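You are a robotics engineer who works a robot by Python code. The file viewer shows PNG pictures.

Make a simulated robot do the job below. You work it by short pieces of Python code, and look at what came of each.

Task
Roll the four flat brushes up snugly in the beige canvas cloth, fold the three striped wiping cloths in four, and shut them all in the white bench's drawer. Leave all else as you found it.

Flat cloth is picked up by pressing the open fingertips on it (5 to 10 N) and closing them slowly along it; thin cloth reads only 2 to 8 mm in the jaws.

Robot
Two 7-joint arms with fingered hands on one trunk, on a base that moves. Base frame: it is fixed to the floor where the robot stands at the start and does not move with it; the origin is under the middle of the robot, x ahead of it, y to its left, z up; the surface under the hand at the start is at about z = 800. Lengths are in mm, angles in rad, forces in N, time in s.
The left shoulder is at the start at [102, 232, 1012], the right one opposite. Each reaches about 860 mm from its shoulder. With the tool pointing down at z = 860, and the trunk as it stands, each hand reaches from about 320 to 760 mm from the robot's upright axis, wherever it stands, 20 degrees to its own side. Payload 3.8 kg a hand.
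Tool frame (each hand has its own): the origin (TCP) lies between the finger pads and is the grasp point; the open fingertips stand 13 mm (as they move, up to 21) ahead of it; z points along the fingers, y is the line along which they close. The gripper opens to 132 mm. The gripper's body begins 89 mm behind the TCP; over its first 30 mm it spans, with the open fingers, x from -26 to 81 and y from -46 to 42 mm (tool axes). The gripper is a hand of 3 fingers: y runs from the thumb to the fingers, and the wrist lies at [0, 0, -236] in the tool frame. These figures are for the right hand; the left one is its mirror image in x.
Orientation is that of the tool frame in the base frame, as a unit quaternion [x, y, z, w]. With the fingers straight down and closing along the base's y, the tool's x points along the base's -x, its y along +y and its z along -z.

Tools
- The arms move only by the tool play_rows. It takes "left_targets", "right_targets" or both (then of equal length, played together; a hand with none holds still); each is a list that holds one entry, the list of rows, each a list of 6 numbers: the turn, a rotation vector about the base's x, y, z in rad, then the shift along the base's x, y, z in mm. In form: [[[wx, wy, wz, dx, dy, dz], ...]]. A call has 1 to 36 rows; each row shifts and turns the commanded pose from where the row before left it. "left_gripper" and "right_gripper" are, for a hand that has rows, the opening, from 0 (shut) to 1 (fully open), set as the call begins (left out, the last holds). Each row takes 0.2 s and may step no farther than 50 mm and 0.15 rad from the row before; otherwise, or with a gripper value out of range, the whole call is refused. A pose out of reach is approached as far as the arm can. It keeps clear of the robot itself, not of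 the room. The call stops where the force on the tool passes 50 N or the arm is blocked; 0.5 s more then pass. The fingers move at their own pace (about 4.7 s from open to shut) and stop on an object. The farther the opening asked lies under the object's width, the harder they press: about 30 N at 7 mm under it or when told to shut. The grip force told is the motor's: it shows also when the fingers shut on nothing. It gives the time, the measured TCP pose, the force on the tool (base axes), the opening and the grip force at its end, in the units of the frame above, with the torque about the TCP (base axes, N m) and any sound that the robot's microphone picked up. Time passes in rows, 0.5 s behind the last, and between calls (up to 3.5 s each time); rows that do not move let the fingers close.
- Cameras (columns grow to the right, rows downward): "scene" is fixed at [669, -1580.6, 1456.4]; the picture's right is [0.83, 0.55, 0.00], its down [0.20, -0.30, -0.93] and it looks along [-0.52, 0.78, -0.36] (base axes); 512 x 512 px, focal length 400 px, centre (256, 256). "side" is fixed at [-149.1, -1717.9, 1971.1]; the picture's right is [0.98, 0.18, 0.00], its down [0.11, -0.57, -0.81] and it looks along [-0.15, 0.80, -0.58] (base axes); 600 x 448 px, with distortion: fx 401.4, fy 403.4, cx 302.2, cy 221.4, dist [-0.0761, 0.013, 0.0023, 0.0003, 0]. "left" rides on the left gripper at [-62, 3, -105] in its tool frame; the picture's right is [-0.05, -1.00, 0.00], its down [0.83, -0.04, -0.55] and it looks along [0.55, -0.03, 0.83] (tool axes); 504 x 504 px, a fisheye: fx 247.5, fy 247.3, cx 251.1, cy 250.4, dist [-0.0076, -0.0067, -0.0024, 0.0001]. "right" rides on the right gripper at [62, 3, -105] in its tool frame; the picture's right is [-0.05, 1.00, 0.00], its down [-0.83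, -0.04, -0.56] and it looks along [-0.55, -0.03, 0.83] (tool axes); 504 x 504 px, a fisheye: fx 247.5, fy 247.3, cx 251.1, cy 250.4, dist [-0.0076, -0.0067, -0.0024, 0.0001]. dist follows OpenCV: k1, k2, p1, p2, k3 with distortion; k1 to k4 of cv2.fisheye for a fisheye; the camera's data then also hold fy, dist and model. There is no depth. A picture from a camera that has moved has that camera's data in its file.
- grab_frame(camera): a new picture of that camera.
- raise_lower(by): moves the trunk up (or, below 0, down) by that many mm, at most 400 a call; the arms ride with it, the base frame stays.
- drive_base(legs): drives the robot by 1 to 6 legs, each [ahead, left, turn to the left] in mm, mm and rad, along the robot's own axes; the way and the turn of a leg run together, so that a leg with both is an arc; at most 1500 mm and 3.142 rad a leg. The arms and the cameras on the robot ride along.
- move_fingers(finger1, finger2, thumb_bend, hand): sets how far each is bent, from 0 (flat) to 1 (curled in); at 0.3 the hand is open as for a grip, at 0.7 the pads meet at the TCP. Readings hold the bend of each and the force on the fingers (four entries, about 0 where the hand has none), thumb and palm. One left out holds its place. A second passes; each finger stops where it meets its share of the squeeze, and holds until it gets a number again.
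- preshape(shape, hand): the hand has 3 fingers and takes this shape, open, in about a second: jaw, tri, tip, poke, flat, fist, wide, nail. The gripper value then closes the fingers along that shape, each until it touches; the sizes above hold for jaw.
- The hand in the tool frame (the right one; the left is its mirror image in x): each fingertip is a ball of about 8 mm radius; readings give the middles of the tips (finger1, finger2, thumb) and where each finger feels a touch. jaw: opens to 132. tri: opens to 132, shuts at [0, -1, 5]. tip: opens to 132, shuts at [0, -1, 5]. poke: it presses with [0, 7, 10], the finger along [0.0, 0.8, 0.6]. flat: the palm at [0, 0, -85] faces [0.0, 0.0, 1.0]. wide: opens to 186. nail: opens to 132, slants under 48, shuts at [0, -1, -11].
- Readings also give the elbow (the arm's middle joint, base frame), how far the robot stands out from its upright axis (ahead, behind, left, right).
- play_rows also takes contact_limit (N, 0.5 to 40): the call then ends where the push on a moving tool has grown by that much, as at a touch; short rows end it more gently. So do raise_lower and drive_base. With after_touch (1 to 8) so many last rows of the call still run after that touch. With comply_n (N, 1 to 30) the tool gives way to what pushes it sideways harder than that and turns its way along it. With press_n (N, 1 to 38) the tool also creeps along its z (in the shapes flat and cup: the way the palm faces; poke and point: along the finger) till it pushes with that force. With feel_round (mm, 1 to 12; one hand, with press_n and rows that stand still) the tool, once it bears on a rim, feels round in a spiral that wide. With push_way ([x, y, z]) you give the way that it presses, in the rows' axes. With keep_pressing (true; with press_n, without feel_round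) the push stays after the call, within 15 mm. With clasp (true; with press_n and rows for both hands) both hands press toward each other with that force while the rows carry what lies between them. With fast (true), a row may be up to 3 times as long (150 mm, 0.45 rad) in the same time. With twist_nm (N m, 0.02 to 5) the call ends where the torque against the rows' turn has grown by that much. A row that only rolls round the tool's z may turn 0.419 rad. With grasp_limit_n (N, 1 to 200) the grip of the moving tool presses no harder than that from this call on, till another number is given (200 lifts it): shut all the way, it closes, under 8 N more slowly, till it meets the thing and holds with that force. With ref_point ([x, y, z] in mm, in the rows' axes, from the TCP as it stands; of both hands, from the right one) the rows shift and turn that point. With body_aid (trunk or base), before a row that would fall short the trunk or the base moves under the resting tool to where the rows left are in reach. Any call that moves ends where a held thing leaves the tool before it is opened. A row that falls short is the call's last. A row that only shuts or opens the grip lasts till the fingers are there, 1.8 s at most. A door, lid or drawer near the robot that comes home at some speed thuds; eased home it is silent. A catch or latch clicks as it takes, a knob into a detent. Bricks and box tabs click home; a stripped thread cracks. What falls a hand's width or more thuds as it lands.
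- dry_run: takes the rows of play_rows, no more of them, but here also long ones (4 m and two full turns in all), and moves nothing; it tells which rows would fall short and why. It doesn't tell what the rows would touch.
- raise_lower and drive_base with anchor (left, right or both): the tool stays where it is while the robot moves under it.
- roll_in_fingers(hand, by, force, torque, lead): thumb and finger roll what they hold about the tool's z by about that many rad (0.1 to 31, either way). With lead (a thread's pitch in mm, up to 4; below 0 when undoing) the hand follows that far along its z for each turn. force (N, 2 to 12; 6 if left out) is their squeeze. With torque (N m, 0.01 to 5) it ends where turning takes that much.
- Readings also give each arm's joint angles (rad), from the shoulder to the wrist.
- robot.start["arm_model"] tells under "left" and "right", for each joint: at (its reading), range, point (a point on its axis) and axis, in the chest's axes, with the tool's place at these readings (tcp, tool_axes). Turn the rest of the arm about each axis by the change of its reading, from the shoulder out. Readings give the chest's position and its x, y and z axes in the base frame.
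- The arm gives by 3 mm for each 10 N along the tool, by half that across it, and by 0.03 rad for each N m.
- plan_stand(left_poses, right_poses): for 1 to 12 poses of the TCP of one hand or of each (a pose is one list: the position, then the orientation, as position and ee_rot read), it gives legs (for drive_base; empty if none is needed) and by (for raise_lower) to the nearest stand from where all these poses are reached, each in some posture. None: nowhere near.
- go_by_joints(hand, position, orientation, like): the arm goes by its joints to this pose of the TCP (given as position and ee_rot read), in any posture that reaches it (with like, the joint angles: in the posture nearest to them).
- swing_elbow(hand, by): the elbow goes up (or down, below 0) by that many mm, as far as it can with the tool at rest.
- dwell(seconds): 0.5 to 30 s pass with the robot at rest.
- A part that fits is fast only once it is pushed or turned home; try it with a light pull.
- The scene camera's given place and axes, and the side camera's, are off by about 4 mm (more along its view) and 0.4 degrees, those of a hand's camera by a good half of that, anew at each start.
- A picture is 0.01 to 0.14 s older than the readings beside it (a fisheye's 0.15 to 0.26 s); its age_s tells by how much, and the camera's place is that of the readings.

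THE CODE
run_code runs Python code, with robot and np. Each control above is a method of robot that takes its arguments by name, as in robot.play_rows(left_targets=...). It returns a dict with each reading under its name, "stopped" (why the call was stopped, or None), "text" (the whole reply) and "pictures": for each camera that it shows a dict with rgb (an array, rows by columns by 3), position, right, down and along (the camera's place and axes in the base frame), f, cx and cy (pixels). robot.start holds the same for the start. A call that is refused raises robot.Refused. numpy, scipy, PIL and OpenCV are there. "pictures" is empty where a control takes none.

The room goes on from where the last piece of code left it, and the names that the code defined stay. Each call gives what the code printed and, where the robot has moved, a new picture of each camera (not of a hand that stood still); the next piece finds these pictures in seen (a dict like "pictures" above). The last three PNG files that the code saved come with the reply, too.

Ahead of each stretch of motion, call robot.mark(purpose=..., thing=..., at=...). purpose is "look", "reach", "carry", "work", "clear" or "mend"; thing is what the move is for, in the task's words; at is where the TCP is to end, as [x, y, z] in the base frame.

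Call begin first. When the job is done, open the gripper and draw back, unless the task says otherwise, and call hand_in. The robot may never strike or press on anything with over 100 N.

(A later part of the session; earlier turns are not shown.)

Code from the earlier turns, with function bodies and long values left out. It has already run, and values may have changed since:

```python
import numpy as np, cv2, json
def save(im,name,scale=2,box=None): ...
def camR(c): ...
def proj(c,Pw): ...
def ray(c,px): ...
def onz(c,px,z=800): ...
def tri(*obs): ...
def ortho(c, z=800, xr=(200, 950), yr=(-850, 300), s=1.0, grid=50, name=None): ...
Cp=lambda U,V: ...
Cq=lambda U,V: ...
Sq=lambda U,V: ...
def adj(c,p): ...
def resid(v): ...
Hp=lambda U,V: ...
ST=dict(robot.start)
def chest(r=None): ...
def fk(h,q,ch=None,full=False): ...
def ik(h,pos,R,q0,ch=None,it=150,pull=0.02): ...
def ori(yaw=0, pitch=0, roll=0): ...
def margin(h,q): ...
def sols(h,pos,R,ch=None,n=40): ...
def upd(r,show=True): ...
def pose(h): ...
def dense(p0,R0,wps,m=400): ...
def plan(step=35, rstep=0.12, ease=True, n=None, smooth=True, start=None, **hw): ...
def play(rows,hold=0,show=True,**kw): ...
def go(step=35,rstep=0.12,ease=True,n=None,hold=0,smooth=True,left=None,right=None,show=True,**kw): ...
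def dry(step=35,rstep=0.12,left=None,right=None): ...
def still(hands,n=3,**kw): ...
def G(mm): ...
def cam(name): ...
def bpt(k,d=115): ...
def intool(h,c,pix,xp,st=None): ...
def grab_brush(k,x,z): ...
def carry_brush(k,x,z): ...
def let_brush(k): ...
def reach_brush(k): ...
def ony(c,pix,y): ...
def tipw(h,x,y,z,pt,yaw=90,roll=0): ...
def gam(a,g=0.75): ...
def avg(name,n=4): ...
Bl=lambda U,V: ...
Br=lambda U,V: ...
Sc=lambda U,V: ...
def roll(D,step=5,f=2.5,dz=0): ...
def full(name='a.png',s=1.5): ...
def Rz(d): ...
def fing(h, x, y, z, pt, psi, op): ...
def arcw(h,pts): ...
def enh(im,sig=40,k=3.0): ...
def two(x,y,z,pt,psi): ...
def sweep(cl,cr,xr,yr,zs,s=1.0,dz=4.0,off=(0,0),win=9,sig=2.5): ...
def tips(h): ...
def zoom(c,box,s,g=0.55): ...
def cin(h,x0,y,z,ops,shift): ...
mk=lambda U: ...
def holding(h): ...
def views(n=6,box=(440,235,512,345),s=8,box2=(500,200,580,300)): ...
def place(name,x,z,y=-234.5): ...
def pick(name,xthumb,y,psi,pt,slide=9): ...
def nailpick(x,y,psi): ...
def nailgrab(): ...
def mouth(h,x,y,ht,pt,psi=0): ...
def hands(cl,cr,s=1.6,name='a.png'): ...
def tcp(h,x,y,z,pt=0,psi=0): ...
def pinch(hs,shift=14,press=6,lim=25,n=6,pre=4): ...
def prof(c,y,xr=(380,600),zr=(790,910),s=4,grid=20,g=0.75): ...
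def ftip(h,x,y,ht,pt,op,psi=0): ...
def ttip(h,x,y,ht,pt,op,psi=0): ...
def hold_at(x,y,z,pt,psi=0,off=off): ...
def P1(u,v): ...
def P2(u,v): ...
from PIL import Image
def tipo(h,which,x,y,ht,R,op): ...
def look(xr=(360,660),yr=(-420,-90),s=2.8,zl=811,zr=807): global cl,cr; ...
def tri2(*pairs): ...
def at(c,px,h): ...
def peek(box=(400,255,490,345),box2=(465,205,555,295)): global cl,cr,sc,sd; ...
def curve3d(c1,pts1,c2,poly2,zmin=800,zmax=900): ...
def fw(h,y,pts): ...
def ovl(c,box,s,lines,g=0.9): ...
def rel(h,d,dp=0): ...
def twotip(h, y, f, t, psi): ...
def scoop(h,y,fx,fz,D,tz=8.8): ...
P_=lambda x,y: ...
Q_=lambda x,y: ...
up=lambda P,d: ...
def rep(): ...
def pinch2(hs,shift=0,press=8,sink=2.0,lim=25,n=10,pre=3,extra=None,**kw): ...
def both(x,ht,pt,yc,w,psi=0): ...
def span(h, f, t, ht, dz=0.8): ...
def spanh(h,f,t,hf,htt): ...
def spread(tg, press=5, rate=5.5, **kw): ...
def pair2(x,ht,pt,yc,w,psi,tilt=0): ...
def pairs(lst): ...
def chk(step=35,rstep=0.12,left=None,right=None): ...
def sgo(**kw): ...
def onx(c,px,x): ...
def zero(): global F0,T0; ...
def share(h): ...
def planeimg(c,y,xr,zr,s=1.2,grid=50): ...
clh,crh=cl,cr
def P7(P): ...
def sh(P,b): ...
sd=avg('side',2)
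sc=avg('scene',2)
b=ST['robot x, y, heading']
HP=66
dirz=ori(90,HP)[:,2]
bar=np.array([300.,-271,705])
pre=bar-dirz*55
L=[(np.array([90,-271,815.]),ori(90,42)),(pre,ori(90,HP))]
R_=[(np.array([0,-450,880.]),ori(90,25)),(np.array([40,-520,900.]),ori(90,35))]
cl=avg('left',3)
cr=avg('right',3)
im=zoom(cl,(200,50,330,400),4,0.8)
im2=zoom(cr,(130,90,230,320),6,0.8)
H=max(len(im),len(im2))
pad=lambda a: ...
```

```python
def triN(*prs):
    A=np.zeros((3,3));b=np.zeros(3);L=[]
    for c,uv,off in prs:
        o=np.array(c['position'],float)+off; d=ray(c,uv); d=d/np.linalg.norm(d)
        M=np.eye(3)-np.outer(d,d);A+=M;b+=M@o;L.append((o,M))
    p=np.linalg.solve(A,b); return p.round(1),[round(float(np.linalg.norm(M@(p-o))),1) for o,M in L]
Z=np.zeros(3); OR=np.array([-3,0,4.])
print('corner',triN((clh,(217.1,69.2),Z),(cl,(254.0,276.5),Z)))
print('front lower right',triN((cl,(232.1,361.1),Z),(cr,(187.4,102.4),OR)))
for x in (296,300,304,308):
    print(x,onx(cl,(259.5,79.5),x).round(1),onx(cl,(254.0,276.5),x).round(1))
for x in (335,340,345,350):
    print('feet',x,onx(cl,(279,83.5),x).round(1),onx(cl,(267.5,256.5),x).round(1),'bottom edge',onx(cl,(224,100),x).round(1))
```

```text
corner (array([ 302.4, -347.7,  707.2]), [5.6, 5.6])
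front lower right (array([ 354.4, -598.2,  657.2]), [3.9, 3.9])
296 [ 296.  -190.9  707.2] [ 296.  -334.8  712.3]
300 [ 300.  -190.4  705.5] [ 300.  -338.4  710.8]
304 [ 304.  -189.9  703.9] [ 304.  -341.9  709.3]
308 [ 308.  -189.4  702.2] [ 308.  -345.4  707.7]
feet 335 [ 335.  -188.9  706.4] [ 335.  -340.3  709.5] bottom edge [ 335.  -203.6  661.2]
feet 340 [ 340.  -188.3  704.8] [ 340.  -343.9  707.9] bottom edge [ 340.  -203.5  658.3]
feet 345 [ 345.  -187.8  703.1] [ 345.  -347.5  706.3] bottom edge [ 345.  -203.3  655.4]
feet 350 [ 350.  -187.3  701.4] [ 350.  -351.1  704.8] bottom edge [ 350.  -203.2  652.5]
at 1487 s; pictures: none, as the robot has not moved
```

```python
bar=np.array([309.,-269,704]); HP=74
Rg=ori(90,HP); dz=Rg[:,2]
Pg=(bar+dz*7,Rg)
pull=[(Pg[0]+[-d,0,0],Rg) for d in (100,200,300)]
print(chk(left=[(bar-dz*25,Rg),Pg]+pull))
sgo(left=[(bar-dz*25,Rg),Pg],step=14,left_gripper=G(34),contact_limit=8); rep()
peek((300,260,400,360),(400,230,490,320))
```

```text
True
t=1489.8 stop=None
 l p=[315.7, -269.3, 702.5] F=[0.5, 0.4, 0.7] open=34.2 g=0.0
 r p=[40.1, -519.7, 899.8] F=[0.0, -0.7, -0.4] open=40.6 g=0.0
left [[317.1, -257.6, -129.6], [316.2, -281.1, -129.4], [330.1, -269.6, -80.3]] [0.0, 0.1, 0.1, 0.0, 0.0, 0.0] [0.5, 0.4, 0.7] 51.0
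right [[20.6, -531.9, 77.6], [19.2, -507.4, 77.5], [66.8, -519.6, 110.5]] [0.0, 0.0, 0.0, 0.0, 0.0, 0.1] [0.0, -0.7, -0.4] 57.3
at 1490 s; pictures: scene, left, side, a.png, b.png
```

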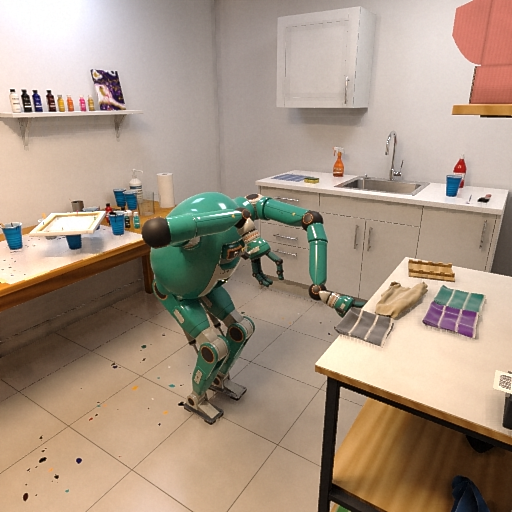

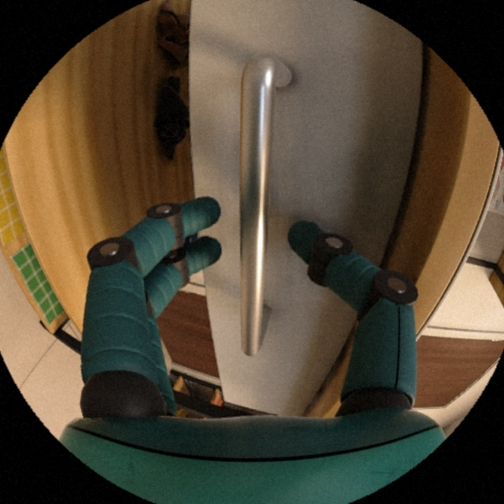

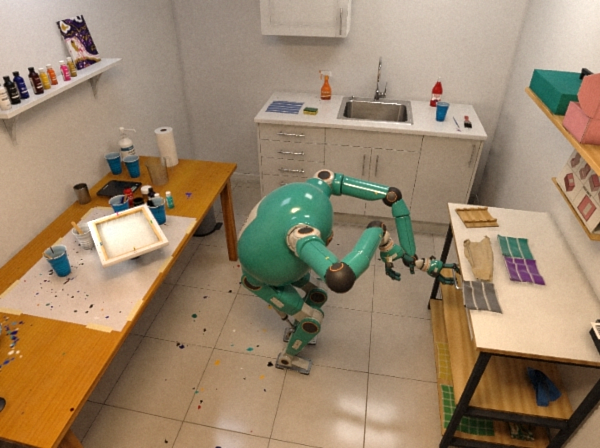

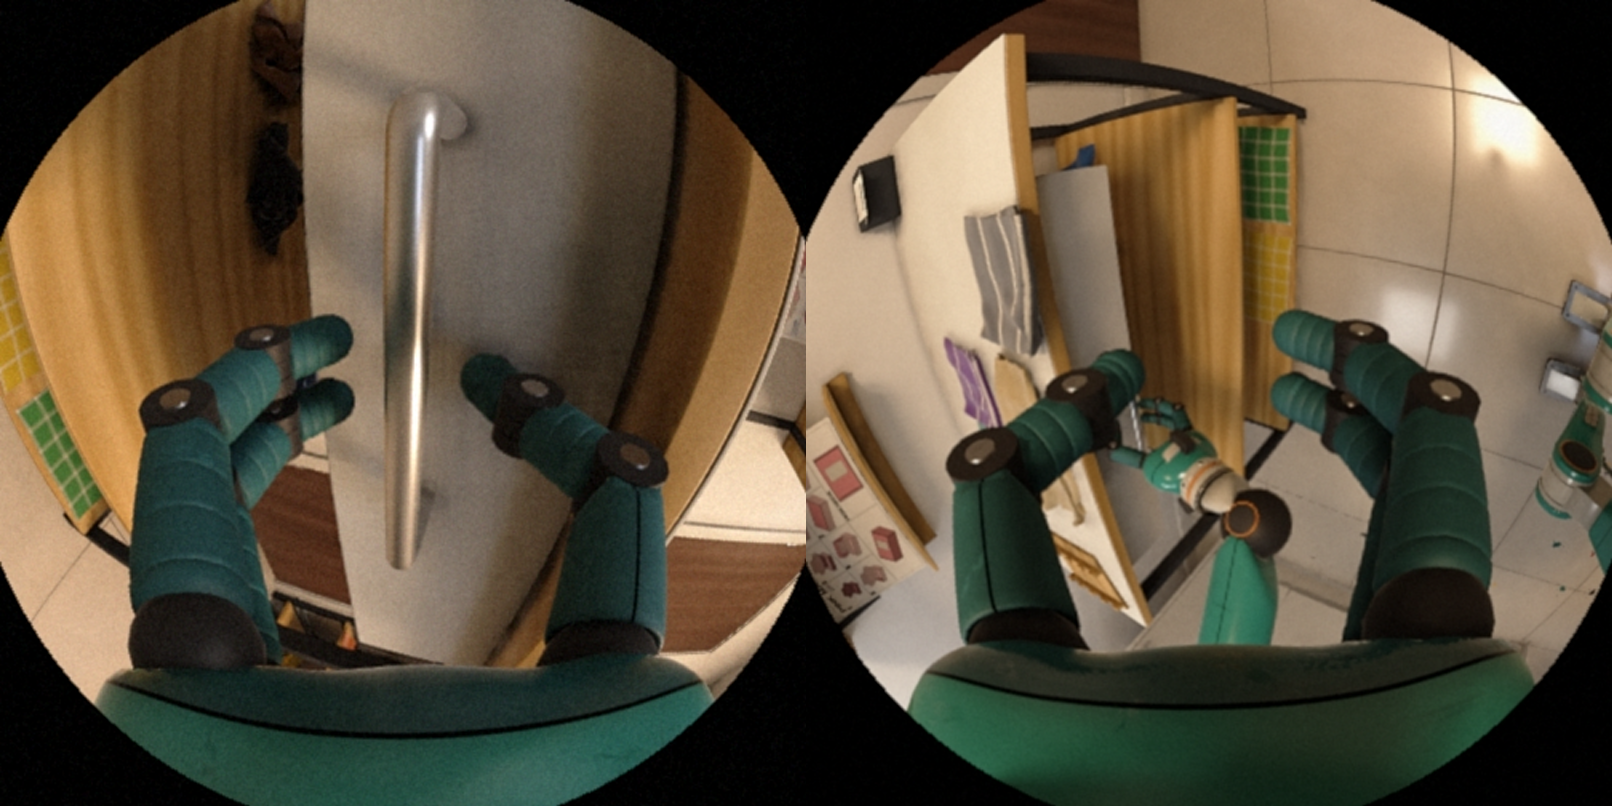

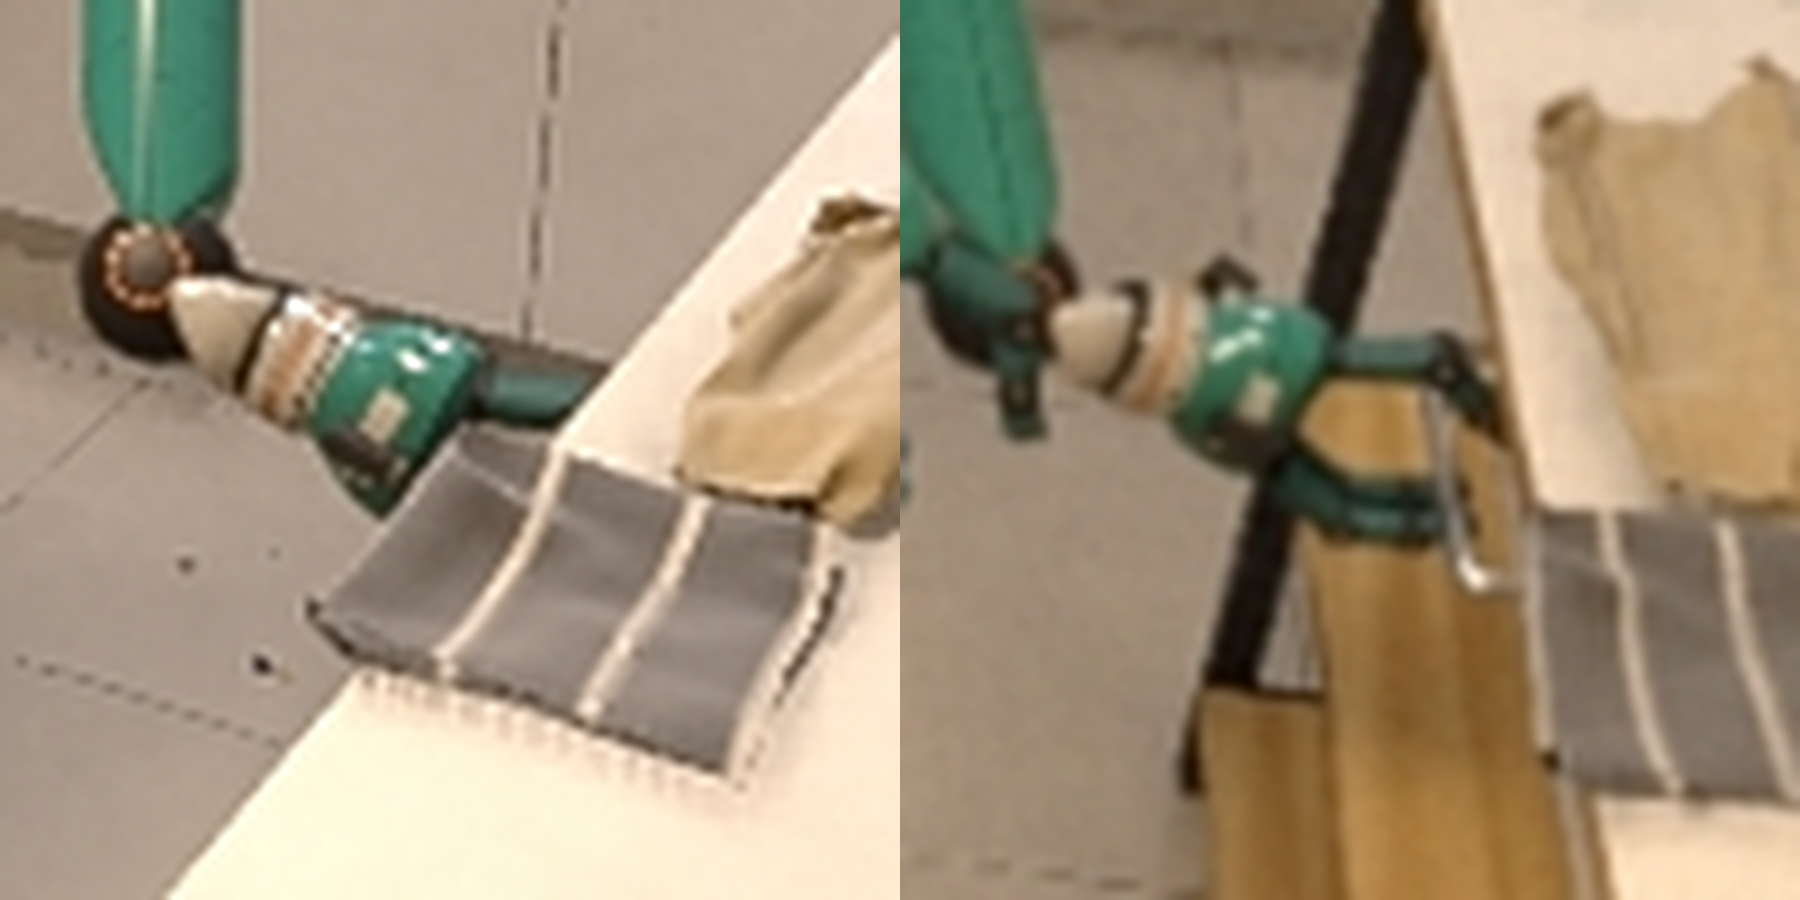

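```python
still('left',6,left_gripper=0,grasp_limit_n=200); rep(); print(ST['left_touch'])
robot.mark(purpose='work',thing="white bench's drawer",at=[20,-269,702])
rows=np.zeros((12,6)); rows[:,3]=[-3,-4,-5,-6,-8,-10,-12,-14,-14,-14,-12,-8]
play({'left':rows},comply_n=6); rep()
peek((260,240,420,400),(380,200,540,360))
```

```text
t=1492.4 stop=None
 l p=[315.5, -269.0, 702.1] F=[0.8, 0.1, 0.8] open=0.0 g=3.2
 r p=[40.1, -519.7, 899.7] F=[0.1, -0.7, -0.4] open=40.6 g=0.1
left [[320.8, -256.6, -109.9], [322.2, -281.0, -108.7], [323.0, -269.0, -100.0]] [0.1, 0.0, 0.0, 0.1, 0.0, 0.0] [0.8, 0.1, 0.8] 9.4
right [[20.6, -531.9, 77.5], [19.2, -507.4, 77.4], [66.8, -519.6, 110.4]] [0.1, 0.0, 0.0, 0.0, 0.1, 0.0] [0.1, -0.7, -0.4] 57.3
[None, None, [-1.9, -8.4, 14.0]]
t=1495.2 stop=None
 l p=[211.4, -269.9, 704.2] F=[12.2, -2.4, 1.4] open=0.0 g=29.6
 r p=[40.7, -520.1, 899.3] F=[0.0, -0.7, -0.4] open=40.6 g=0.1
left [[217.2, -258.1, -104.0], [217.4, -282.0, -104.0], [217.3, -270.1, -100.6]] [0.0, 0.0, 0.0, 0.0, 27.6, 0.0] [12.2, -2.4, 1.4] 3.2
right [[21.2, -532.3, 77.1], [19.8, -507.8, 77.0], [67.4, -520.0, 110.0]] [0.0, 0.1, 0.0, 0.0, 0.0, 0.1] [0.0, -0.7, -0.4] 57.3
at 1495 s; pictures: scene, left, side, a.png, b.png
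```

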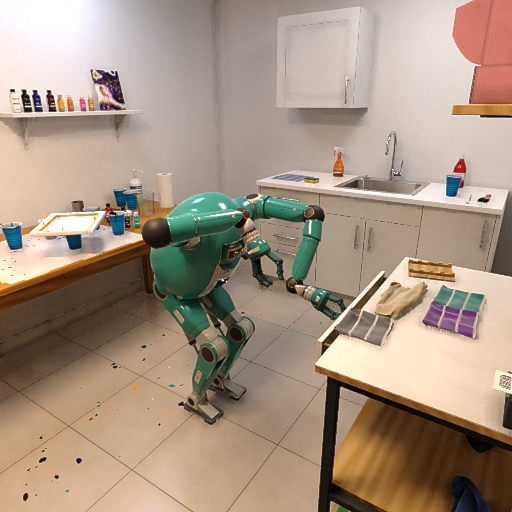

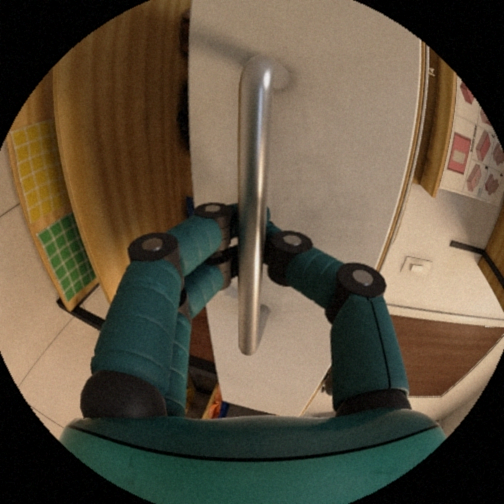

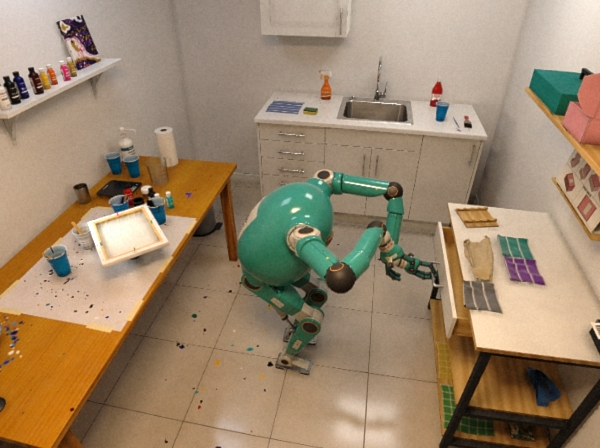

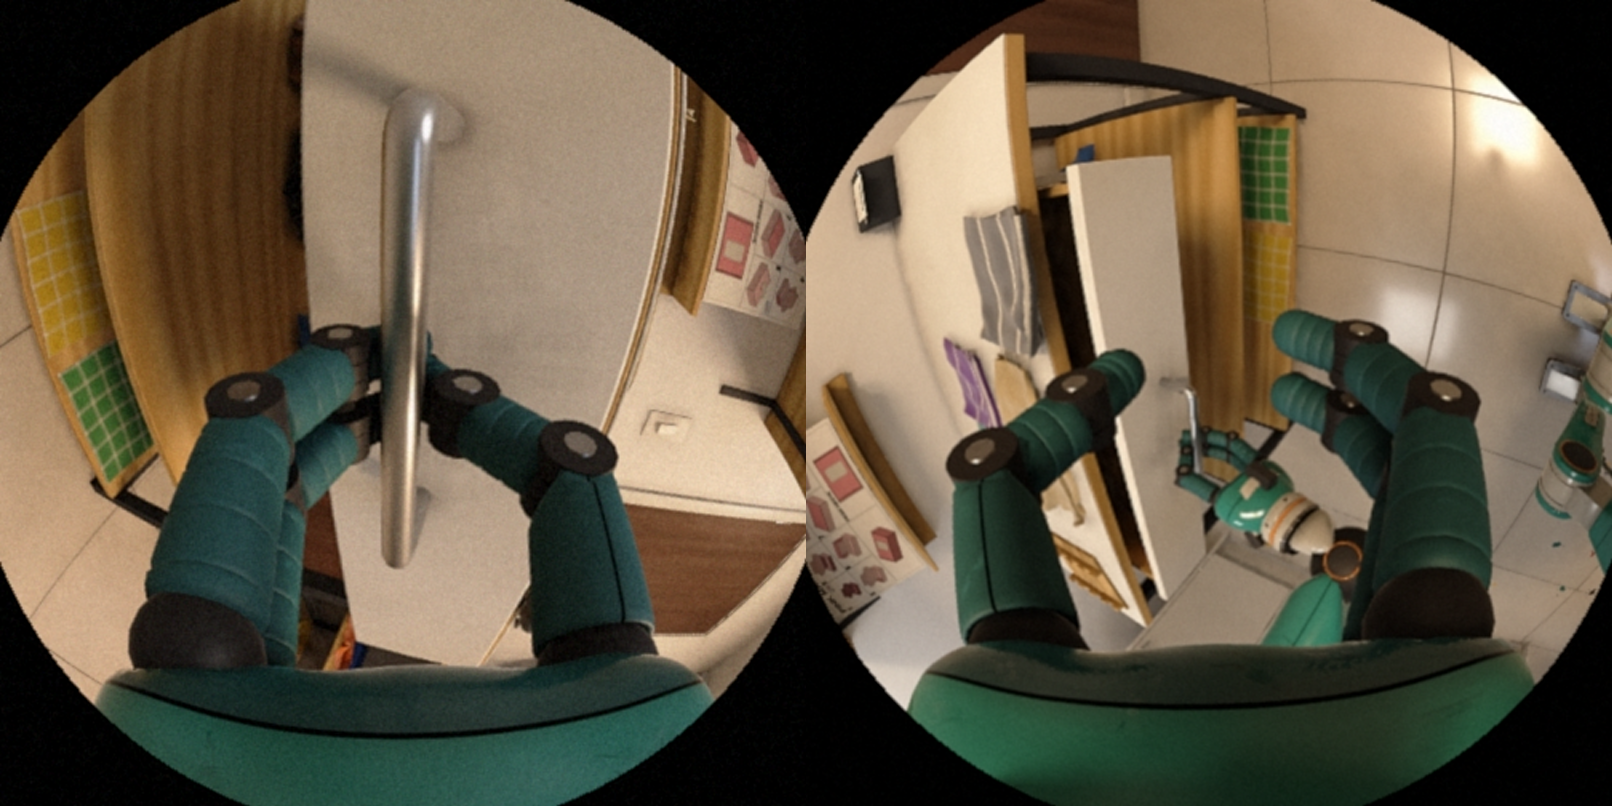

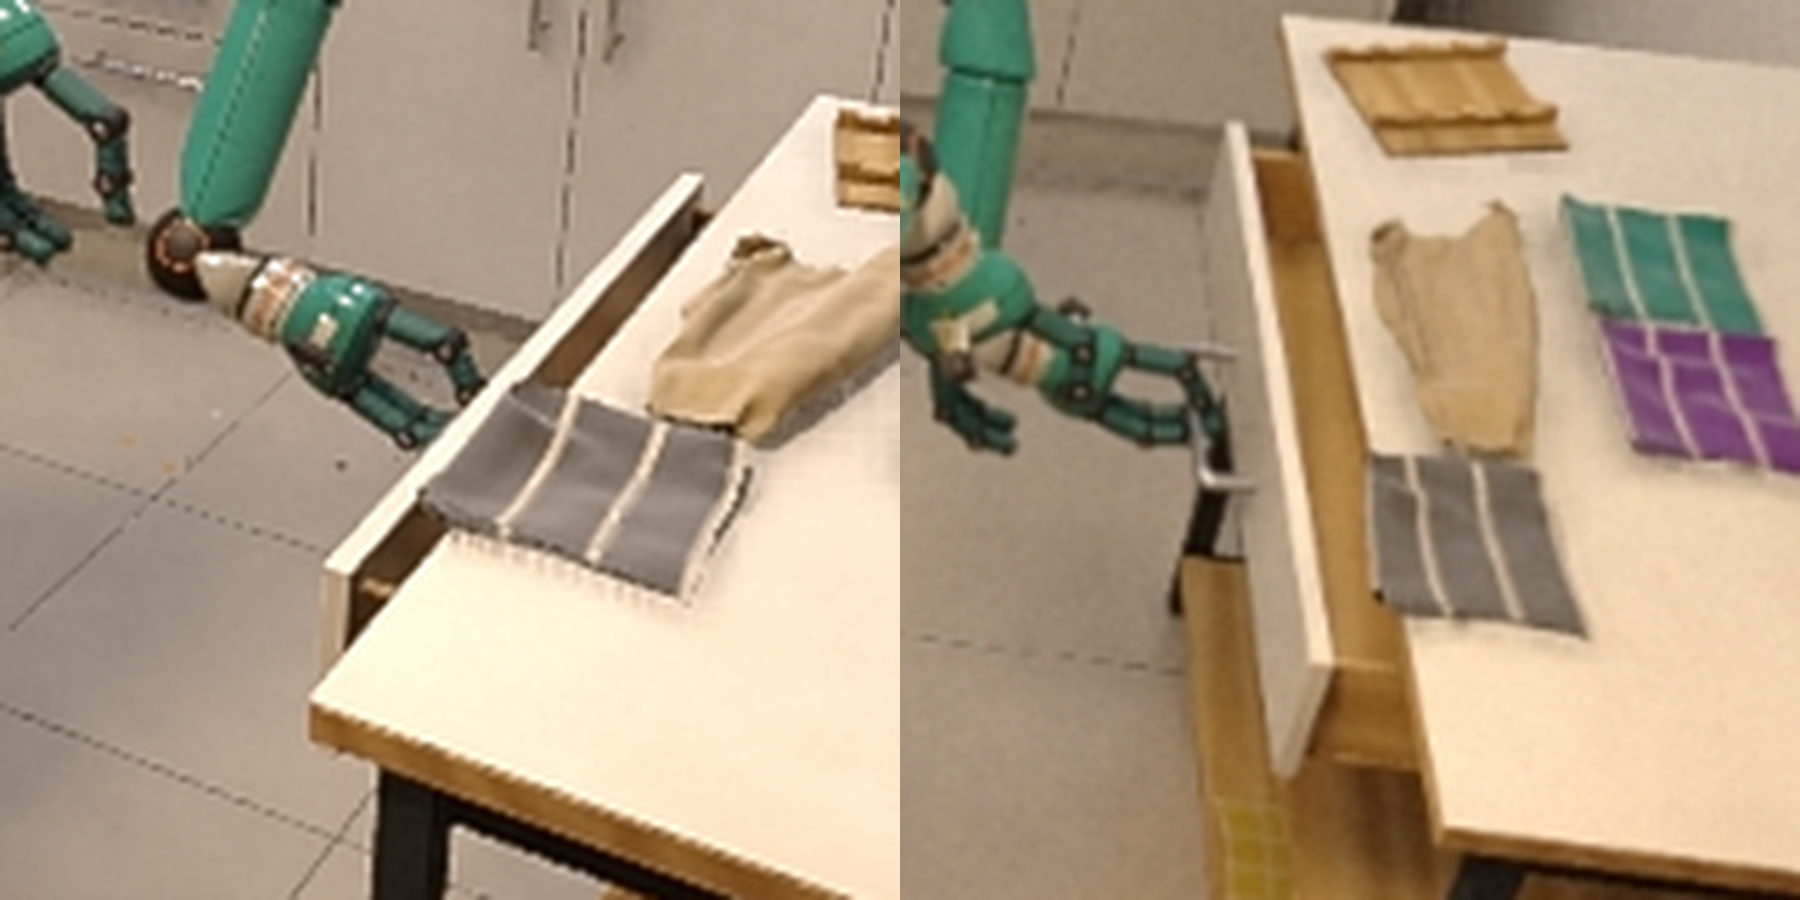

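```python
rows=np.zeros((8,6)); rows[:,3]=[-8,-14,-16,-16,-16,-14,-10,-6]
play({'left':rows},comply_n=6); 
rows=np.zeros((20,6)); rows[:,3]=-5
play({'left':rows},comply_n=6,contact_limit=12); rep()
peek((260,240,420,400),(380,200,540,360))
```

```text
t=1497.3 stop=None
 l p=[110.9, -270.4, 703.8] F=[12.0, -2.0, 0.4] open=0.0 g=29.6
 r p=[40.8, -520.1, 899.2] F=[0.1, -0.6, -0.5] open=40.6 g=0.1
t=1501.8 stop=None
 l p=[11.4, -270.9, 703.2] F=[11.9, -4.8, -0.1] open=0.0 g=29.8
 r p=[40.9, -520.2, 899.1] F=[0.1, -0.7, -0.4] open=40.6 g=0.1
left [[17.2, -259.1, -105.0], [17.4, -283.0, -105.0], [17.3, -271.1, -101.6]] [0.0, 0.0, 0.0, 0.0, 27.4, 0.1] [11.9, -4.8, -0.1] 3.2
right [[21.4, -532.4, 76.9], [20.0, -507.9, 76.8], [67.6, -520.1, 109.8]] [0.0, 0.1, 0.0, 0.0, 0.0, 0.0] [0.1, -0.7, -0.4] 57.3
at 1502 s; pictures: scene, left, side, a.png, b.png
```

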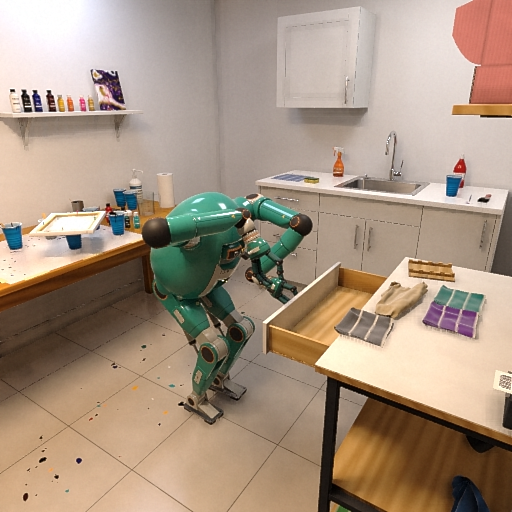

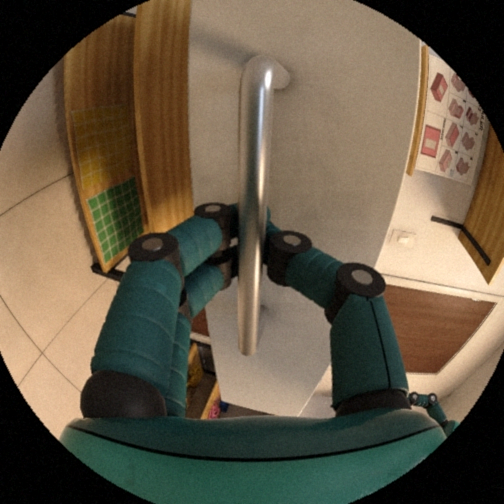

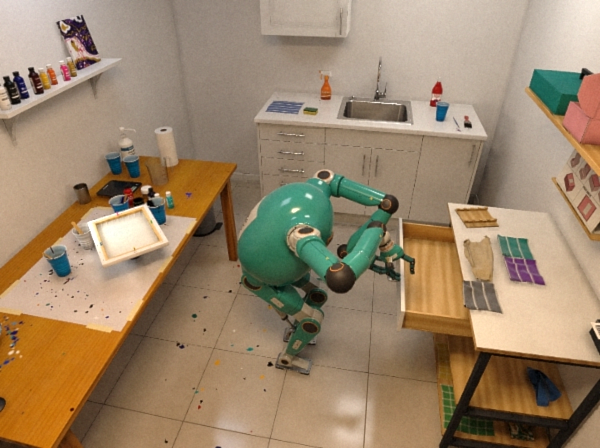

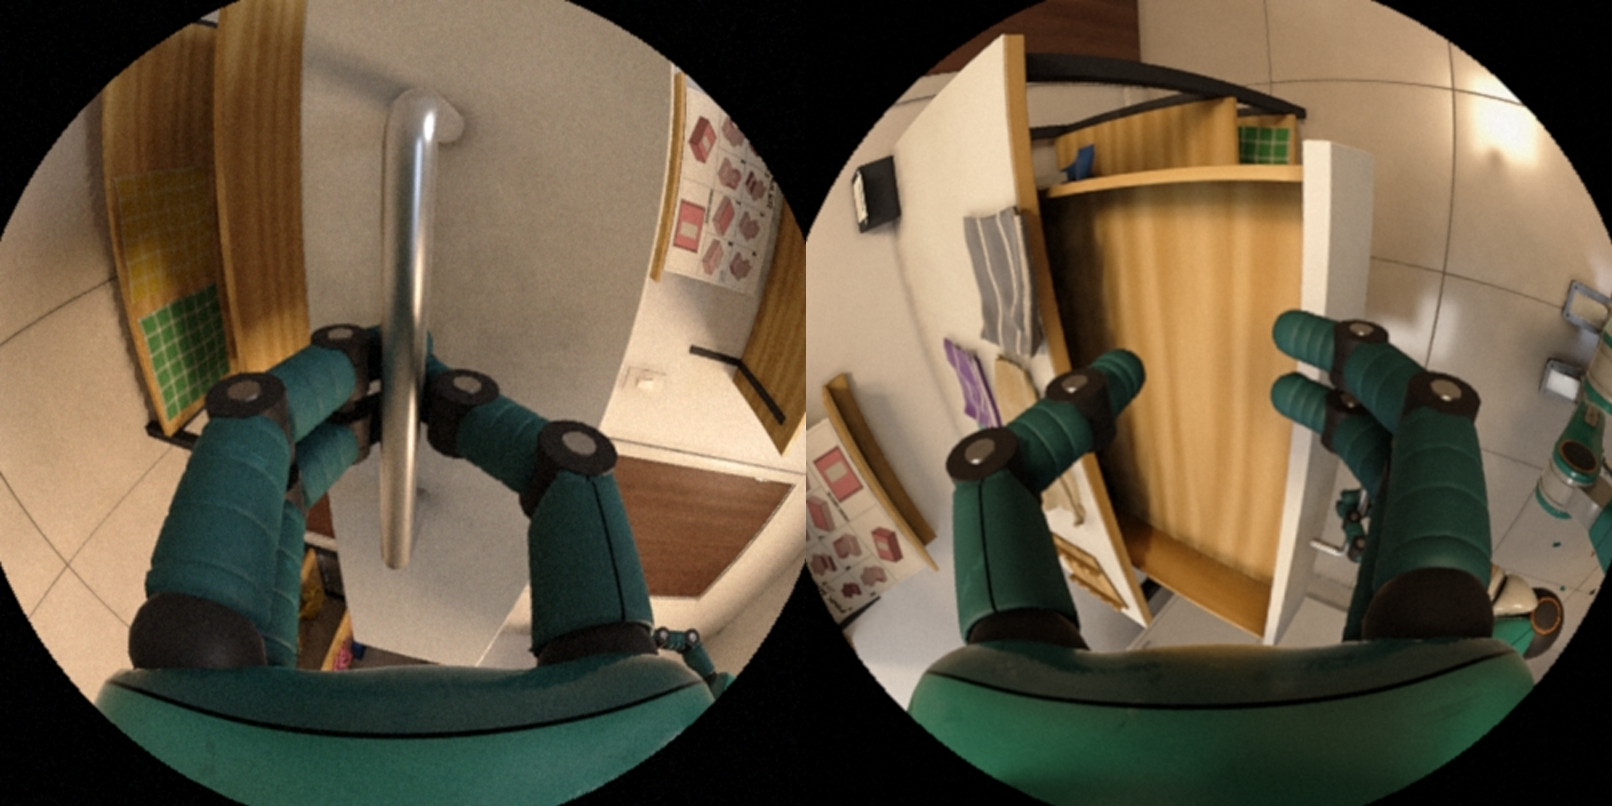

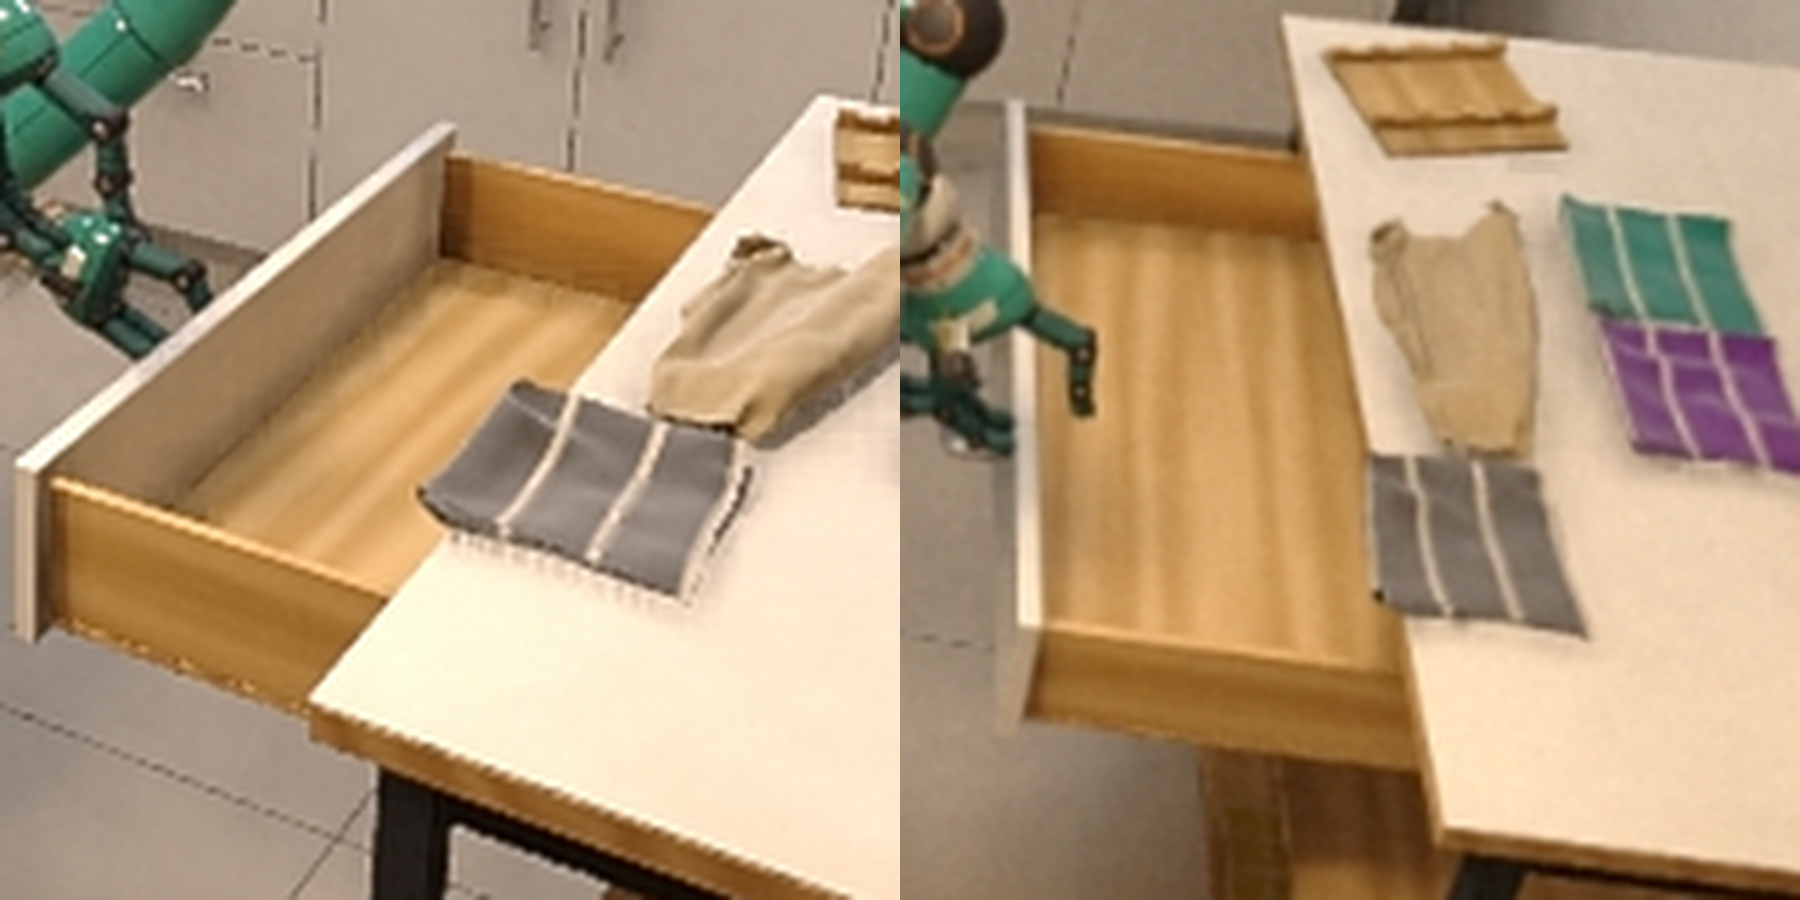

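```python
sc=avg('scene',6); sd=avg('side',6); cr=avg('right',3)
a=zoom(sc,(255,255,395,375),7,0.9); b=zoom(sd,(385,210,505,345),7,0.9)
H=max(len(a),len(b)); pad=lambda a:np.vstack([a,np.zeros((H-len(a),a.shape[1],3),np.uint8)])
Image.fromarray(np.hstack([pad(a),pad(b)])).save('a.png')
Image.fromarray(zoom(cr,(130,70,380,420),4,0.5)).save('b.png')
```

```text
at 1502 s; pictures: a.png, b.png
```

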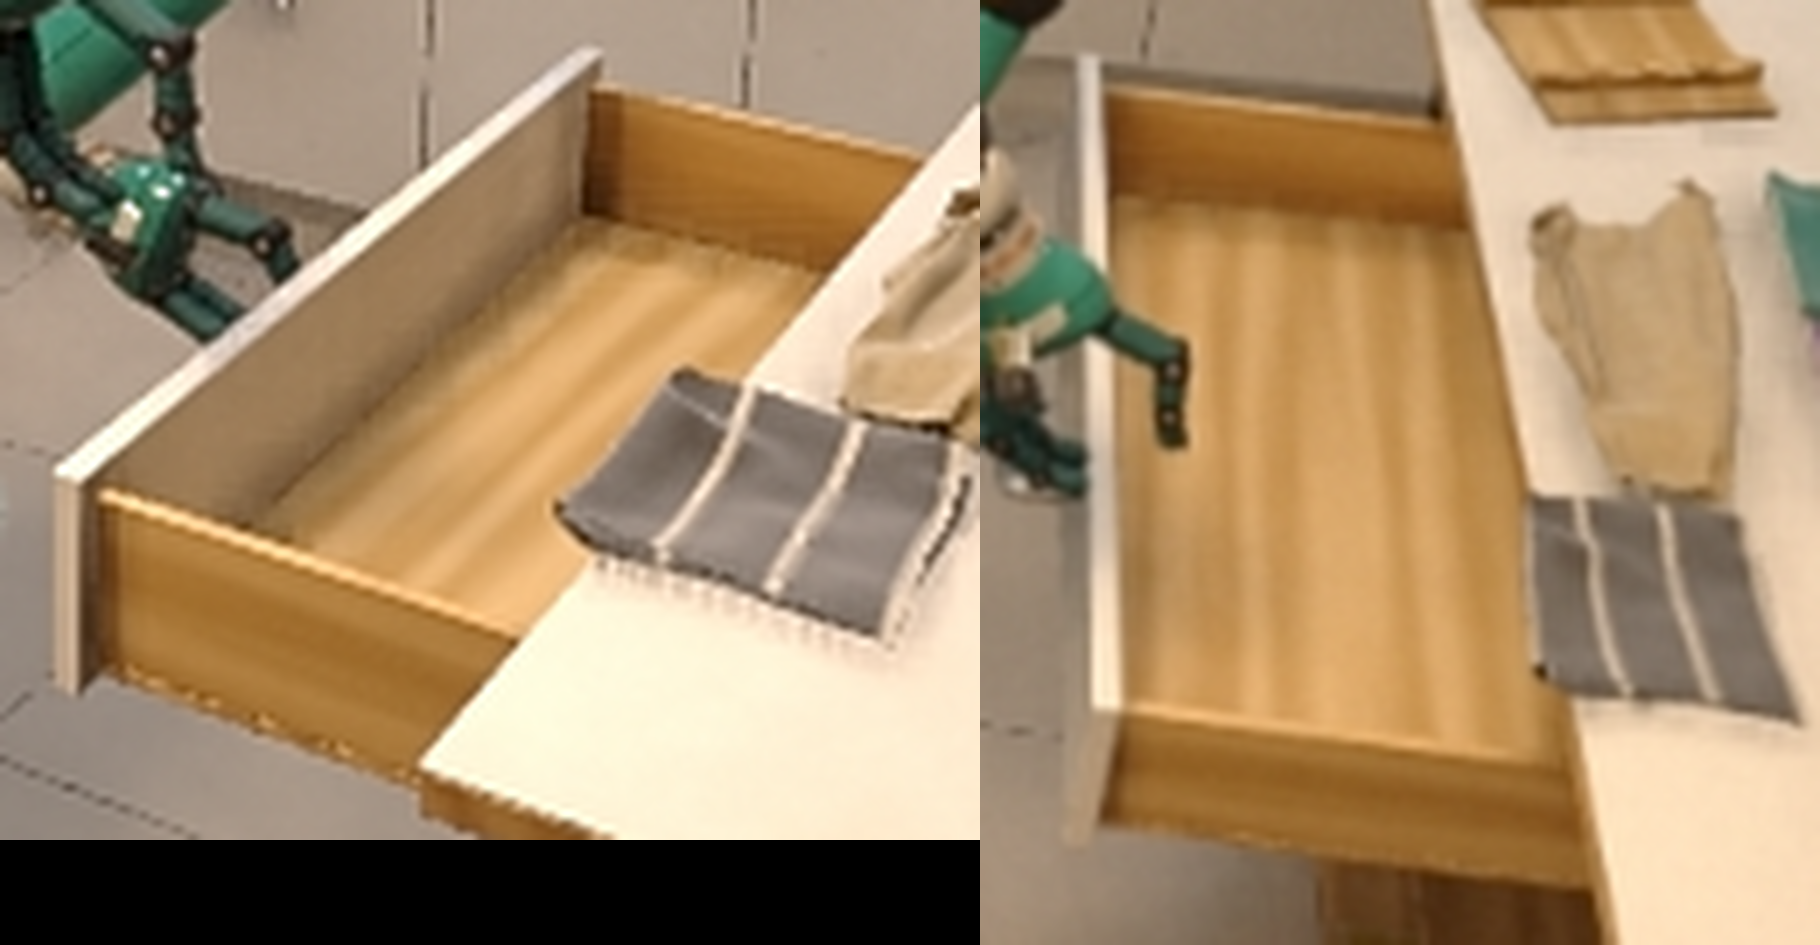

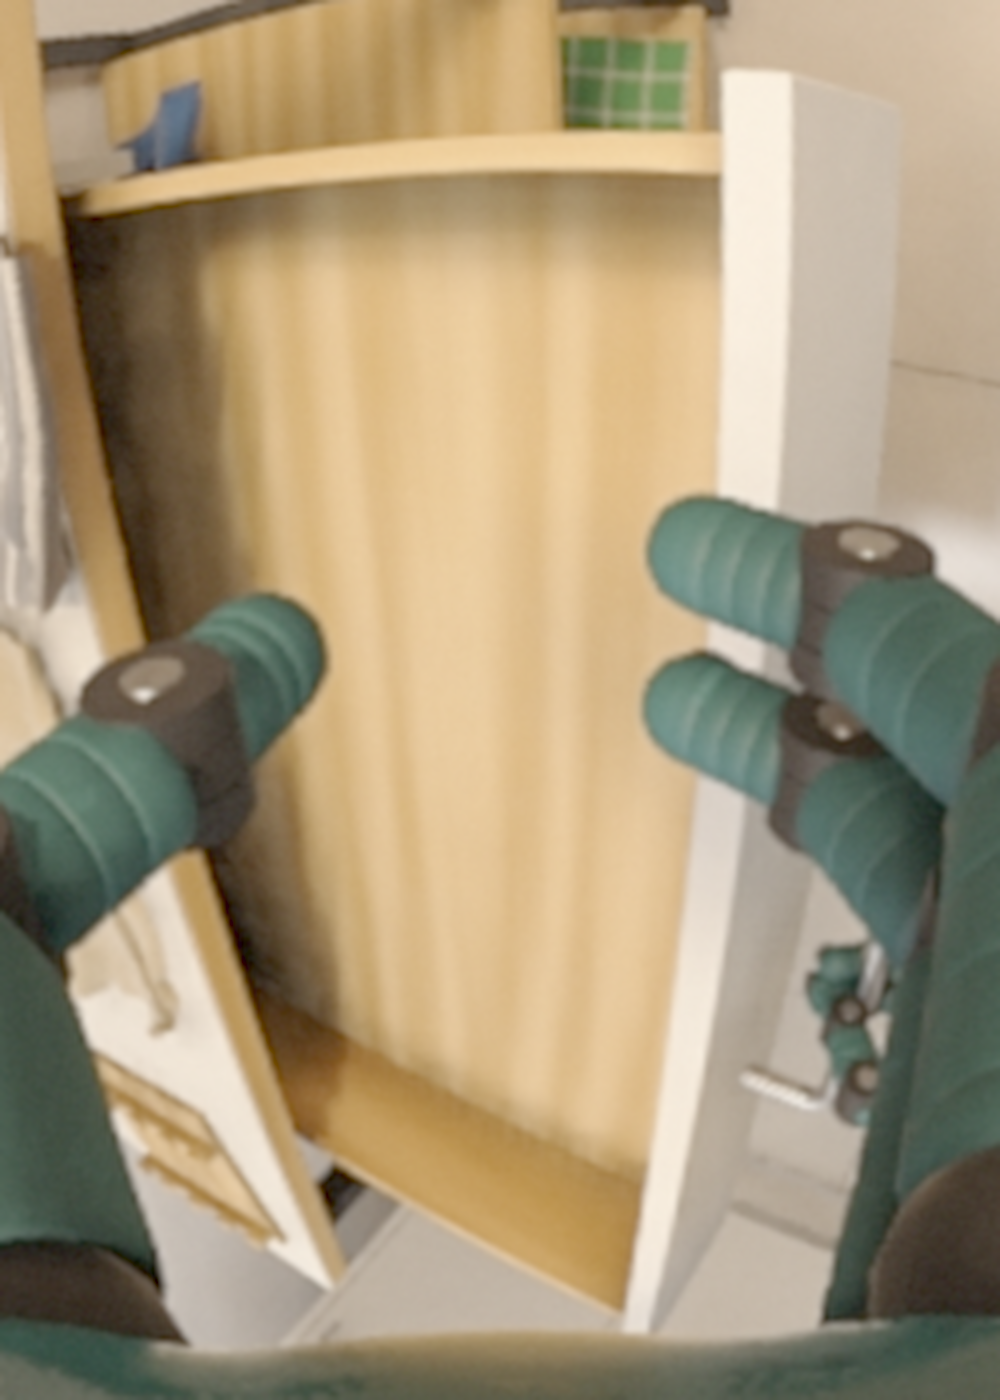

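```python
S=lambda x,y:(255+x/7-0.5+0.07,255+y/7-0.5+0.07); D_=lambda x,y:(385+(x-980)/7-0.43,210+y/7-0.43); Rr=lambda x,y:(130+x/4-0.375,70+y/4-0.375)
print('floor front-left',triN((sc,S(582,215),Z),(sd,D_(1112,195),Z)))
print('panel top inner right',triN((sc,S(78,477),Z),(sd,D_(1120,710),Z),(cr,Rr(723,72),Z)))
print('panel top outer right',triN((sc,S(55,470),Z),(sd,D_(1094,708),Z),(cr,Rr(793,72),Z)))
print('panel bottom outer right',triN((sc,S(57,688),Z),(sd,D_(1064,843),Z),(cr,Rr(896,107),Z)))
print('right wall top front (outer)',triN((sc,S(98,497),Z),(cr,Rr(722,131),Z)))
print('panel top inner left',triN((sc,S(603,52),Z),(sd,D_(1097,57),Z)))
print('left wall top front',triN((sc,S(590,90),Z),(sd,D_(1104,92),Z)))
for z in (660,665,670,675):
    print(z,'left floor edge by right cam',onz(cr,Rr(480,1100),z).round(0),'by scene',onz(sc,S(700,242),z).round(0),'by side',onz(sd,D_(1300,213),z).round(0), 'front floor edge by scene',onz(sc,S(400,385),z).round(0))
for z in (750,755,760): print(z,'right wall inner top',onz(cr,Rr(500,171),z).round(0),'outer',onz(cr,Rr(500,134),z).round(0),'left wall top',onz(cr,Rr(480,1235),z).round(0))
```

```text
floor front-left (array([ 71.3,  -9.8, 690.1]), [3.3, 3.3])
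panel top inner right (array([  56.8, -598.2,  779.1]), [1.9, 0.8, 2.5])
panel top outer right (array([  42.7, -598.2,  777.9]), [0.8, 1.0, 1.6])
panel bottom outer right (array([  44.8, -597.4,  658.3]), [2.7, 3.4, 3.6])
right wall top front (outer) (array([  62.5, -586.3,  764.6]), [3.5, 3.5])
panel top inner left (array([ 51. ,  51.8, 774.4]), [1.1, 1.1])
left wall top front (array([ 56.5,  23.3, 760.8]), [1.4, 1.4])
660 left floor edge by right cam [246.  31. 660.] by scene [129.  48. 660.] by side [219.  40. 660.] front floor edge by scene [  51. -235.  660.]
665 left floor edge by right cam [242.  22. 665.] by scene [133.  38. 665.] by side [218.  34. 665.] front floor edge by scene [  55. -243.  665.]
670 left floor edge by right cam [238.  12. 670.] by scene [136.  27. 670.] by side [217.  27. 670.] front floor edge by scene [  59. -252.  670.]
675 left floor edge by right cam [234.   3. 675.] by scene [140.  17. 675.] by side [215.  20. 675.] front floor edge by scene [  63. -260.  675.]
750 right wall inner top [ 135. -573.  750.] outer [ 135. -584.  750.] left wall top [184.  40. 750.]
755 right wall inner top [ 132. -573.  755.] outer [ 131. -584.  755.] left wall top [180.  27. 755.]
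760 right wall inner top [ 128. -573.  760.] outer [ 128. -584.  760.] left wall top [176.  13. 760.]
at 1502 s; pictures: none, as the robot has not moved
```

```python
robot.mark(purpose='work',thing="white bench's drawer",at=[-50,-271,703])
p,R=pose('left')
ok=chk(left=[(p+[-60,0,0],R)]); print(ok)
if ok:
    rows=np.zeros((12,6)); rows[:,3]=-5
    play({'left':rows},comply_n=6,contact_limit=12)
else:
    upd(robot.drive_base(legs=[[-60,0,0]],contact_limit=12))
rep(); print(ST['robot x, y, heading'])
```

```text
DRY: left hand would fall short: row 2, 3, 4 (row 2: joint 6, 7 at its end (1 is at the shoulder); short by 18.0 mm and 0.0 rad; another posture of the arm reaches the last pose; with body_aid the robot looks for a place from which the rows are in reach)
left fingertips at the last pose, as now bent (base frame): [[-52.0, -258.0, 701.0], [-52.0, -282.0, 701.0], [-51.0, -270.0, 705.0]]
False
t=1504.6 stop=None
 l p=[-49.6, -270.8, 703.3] F=[10.8, -3.7, 1.2] open=0.0 g=29.7
 r p=[-18.7, -520.1, 899.2] F=[0.1, -0.8, -0.5] open=40.6 g=0.0
left [[-43.8, -259.0, -104.9], [-43.6, -282.9, -104.9], [-43.5, -271.0, -102.1]] [0.1, 0.1, 0.0, 0.0, 27.2, 0.0] [10.8, -3.7, 1.2] 2.8
right [[-38.2, -532.3, 77.0], [-39.6, -507.8, 76.9], [8.0, -520.0, 109.9]] [0.1, 0.1, 0.0, 0.1, 0.0, 0.0] [0.1, -0.8, -0.5] 57.3
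[-510.3, -297.1, -0.008]
at 1505 s; pictures: scene, right, left, side
```

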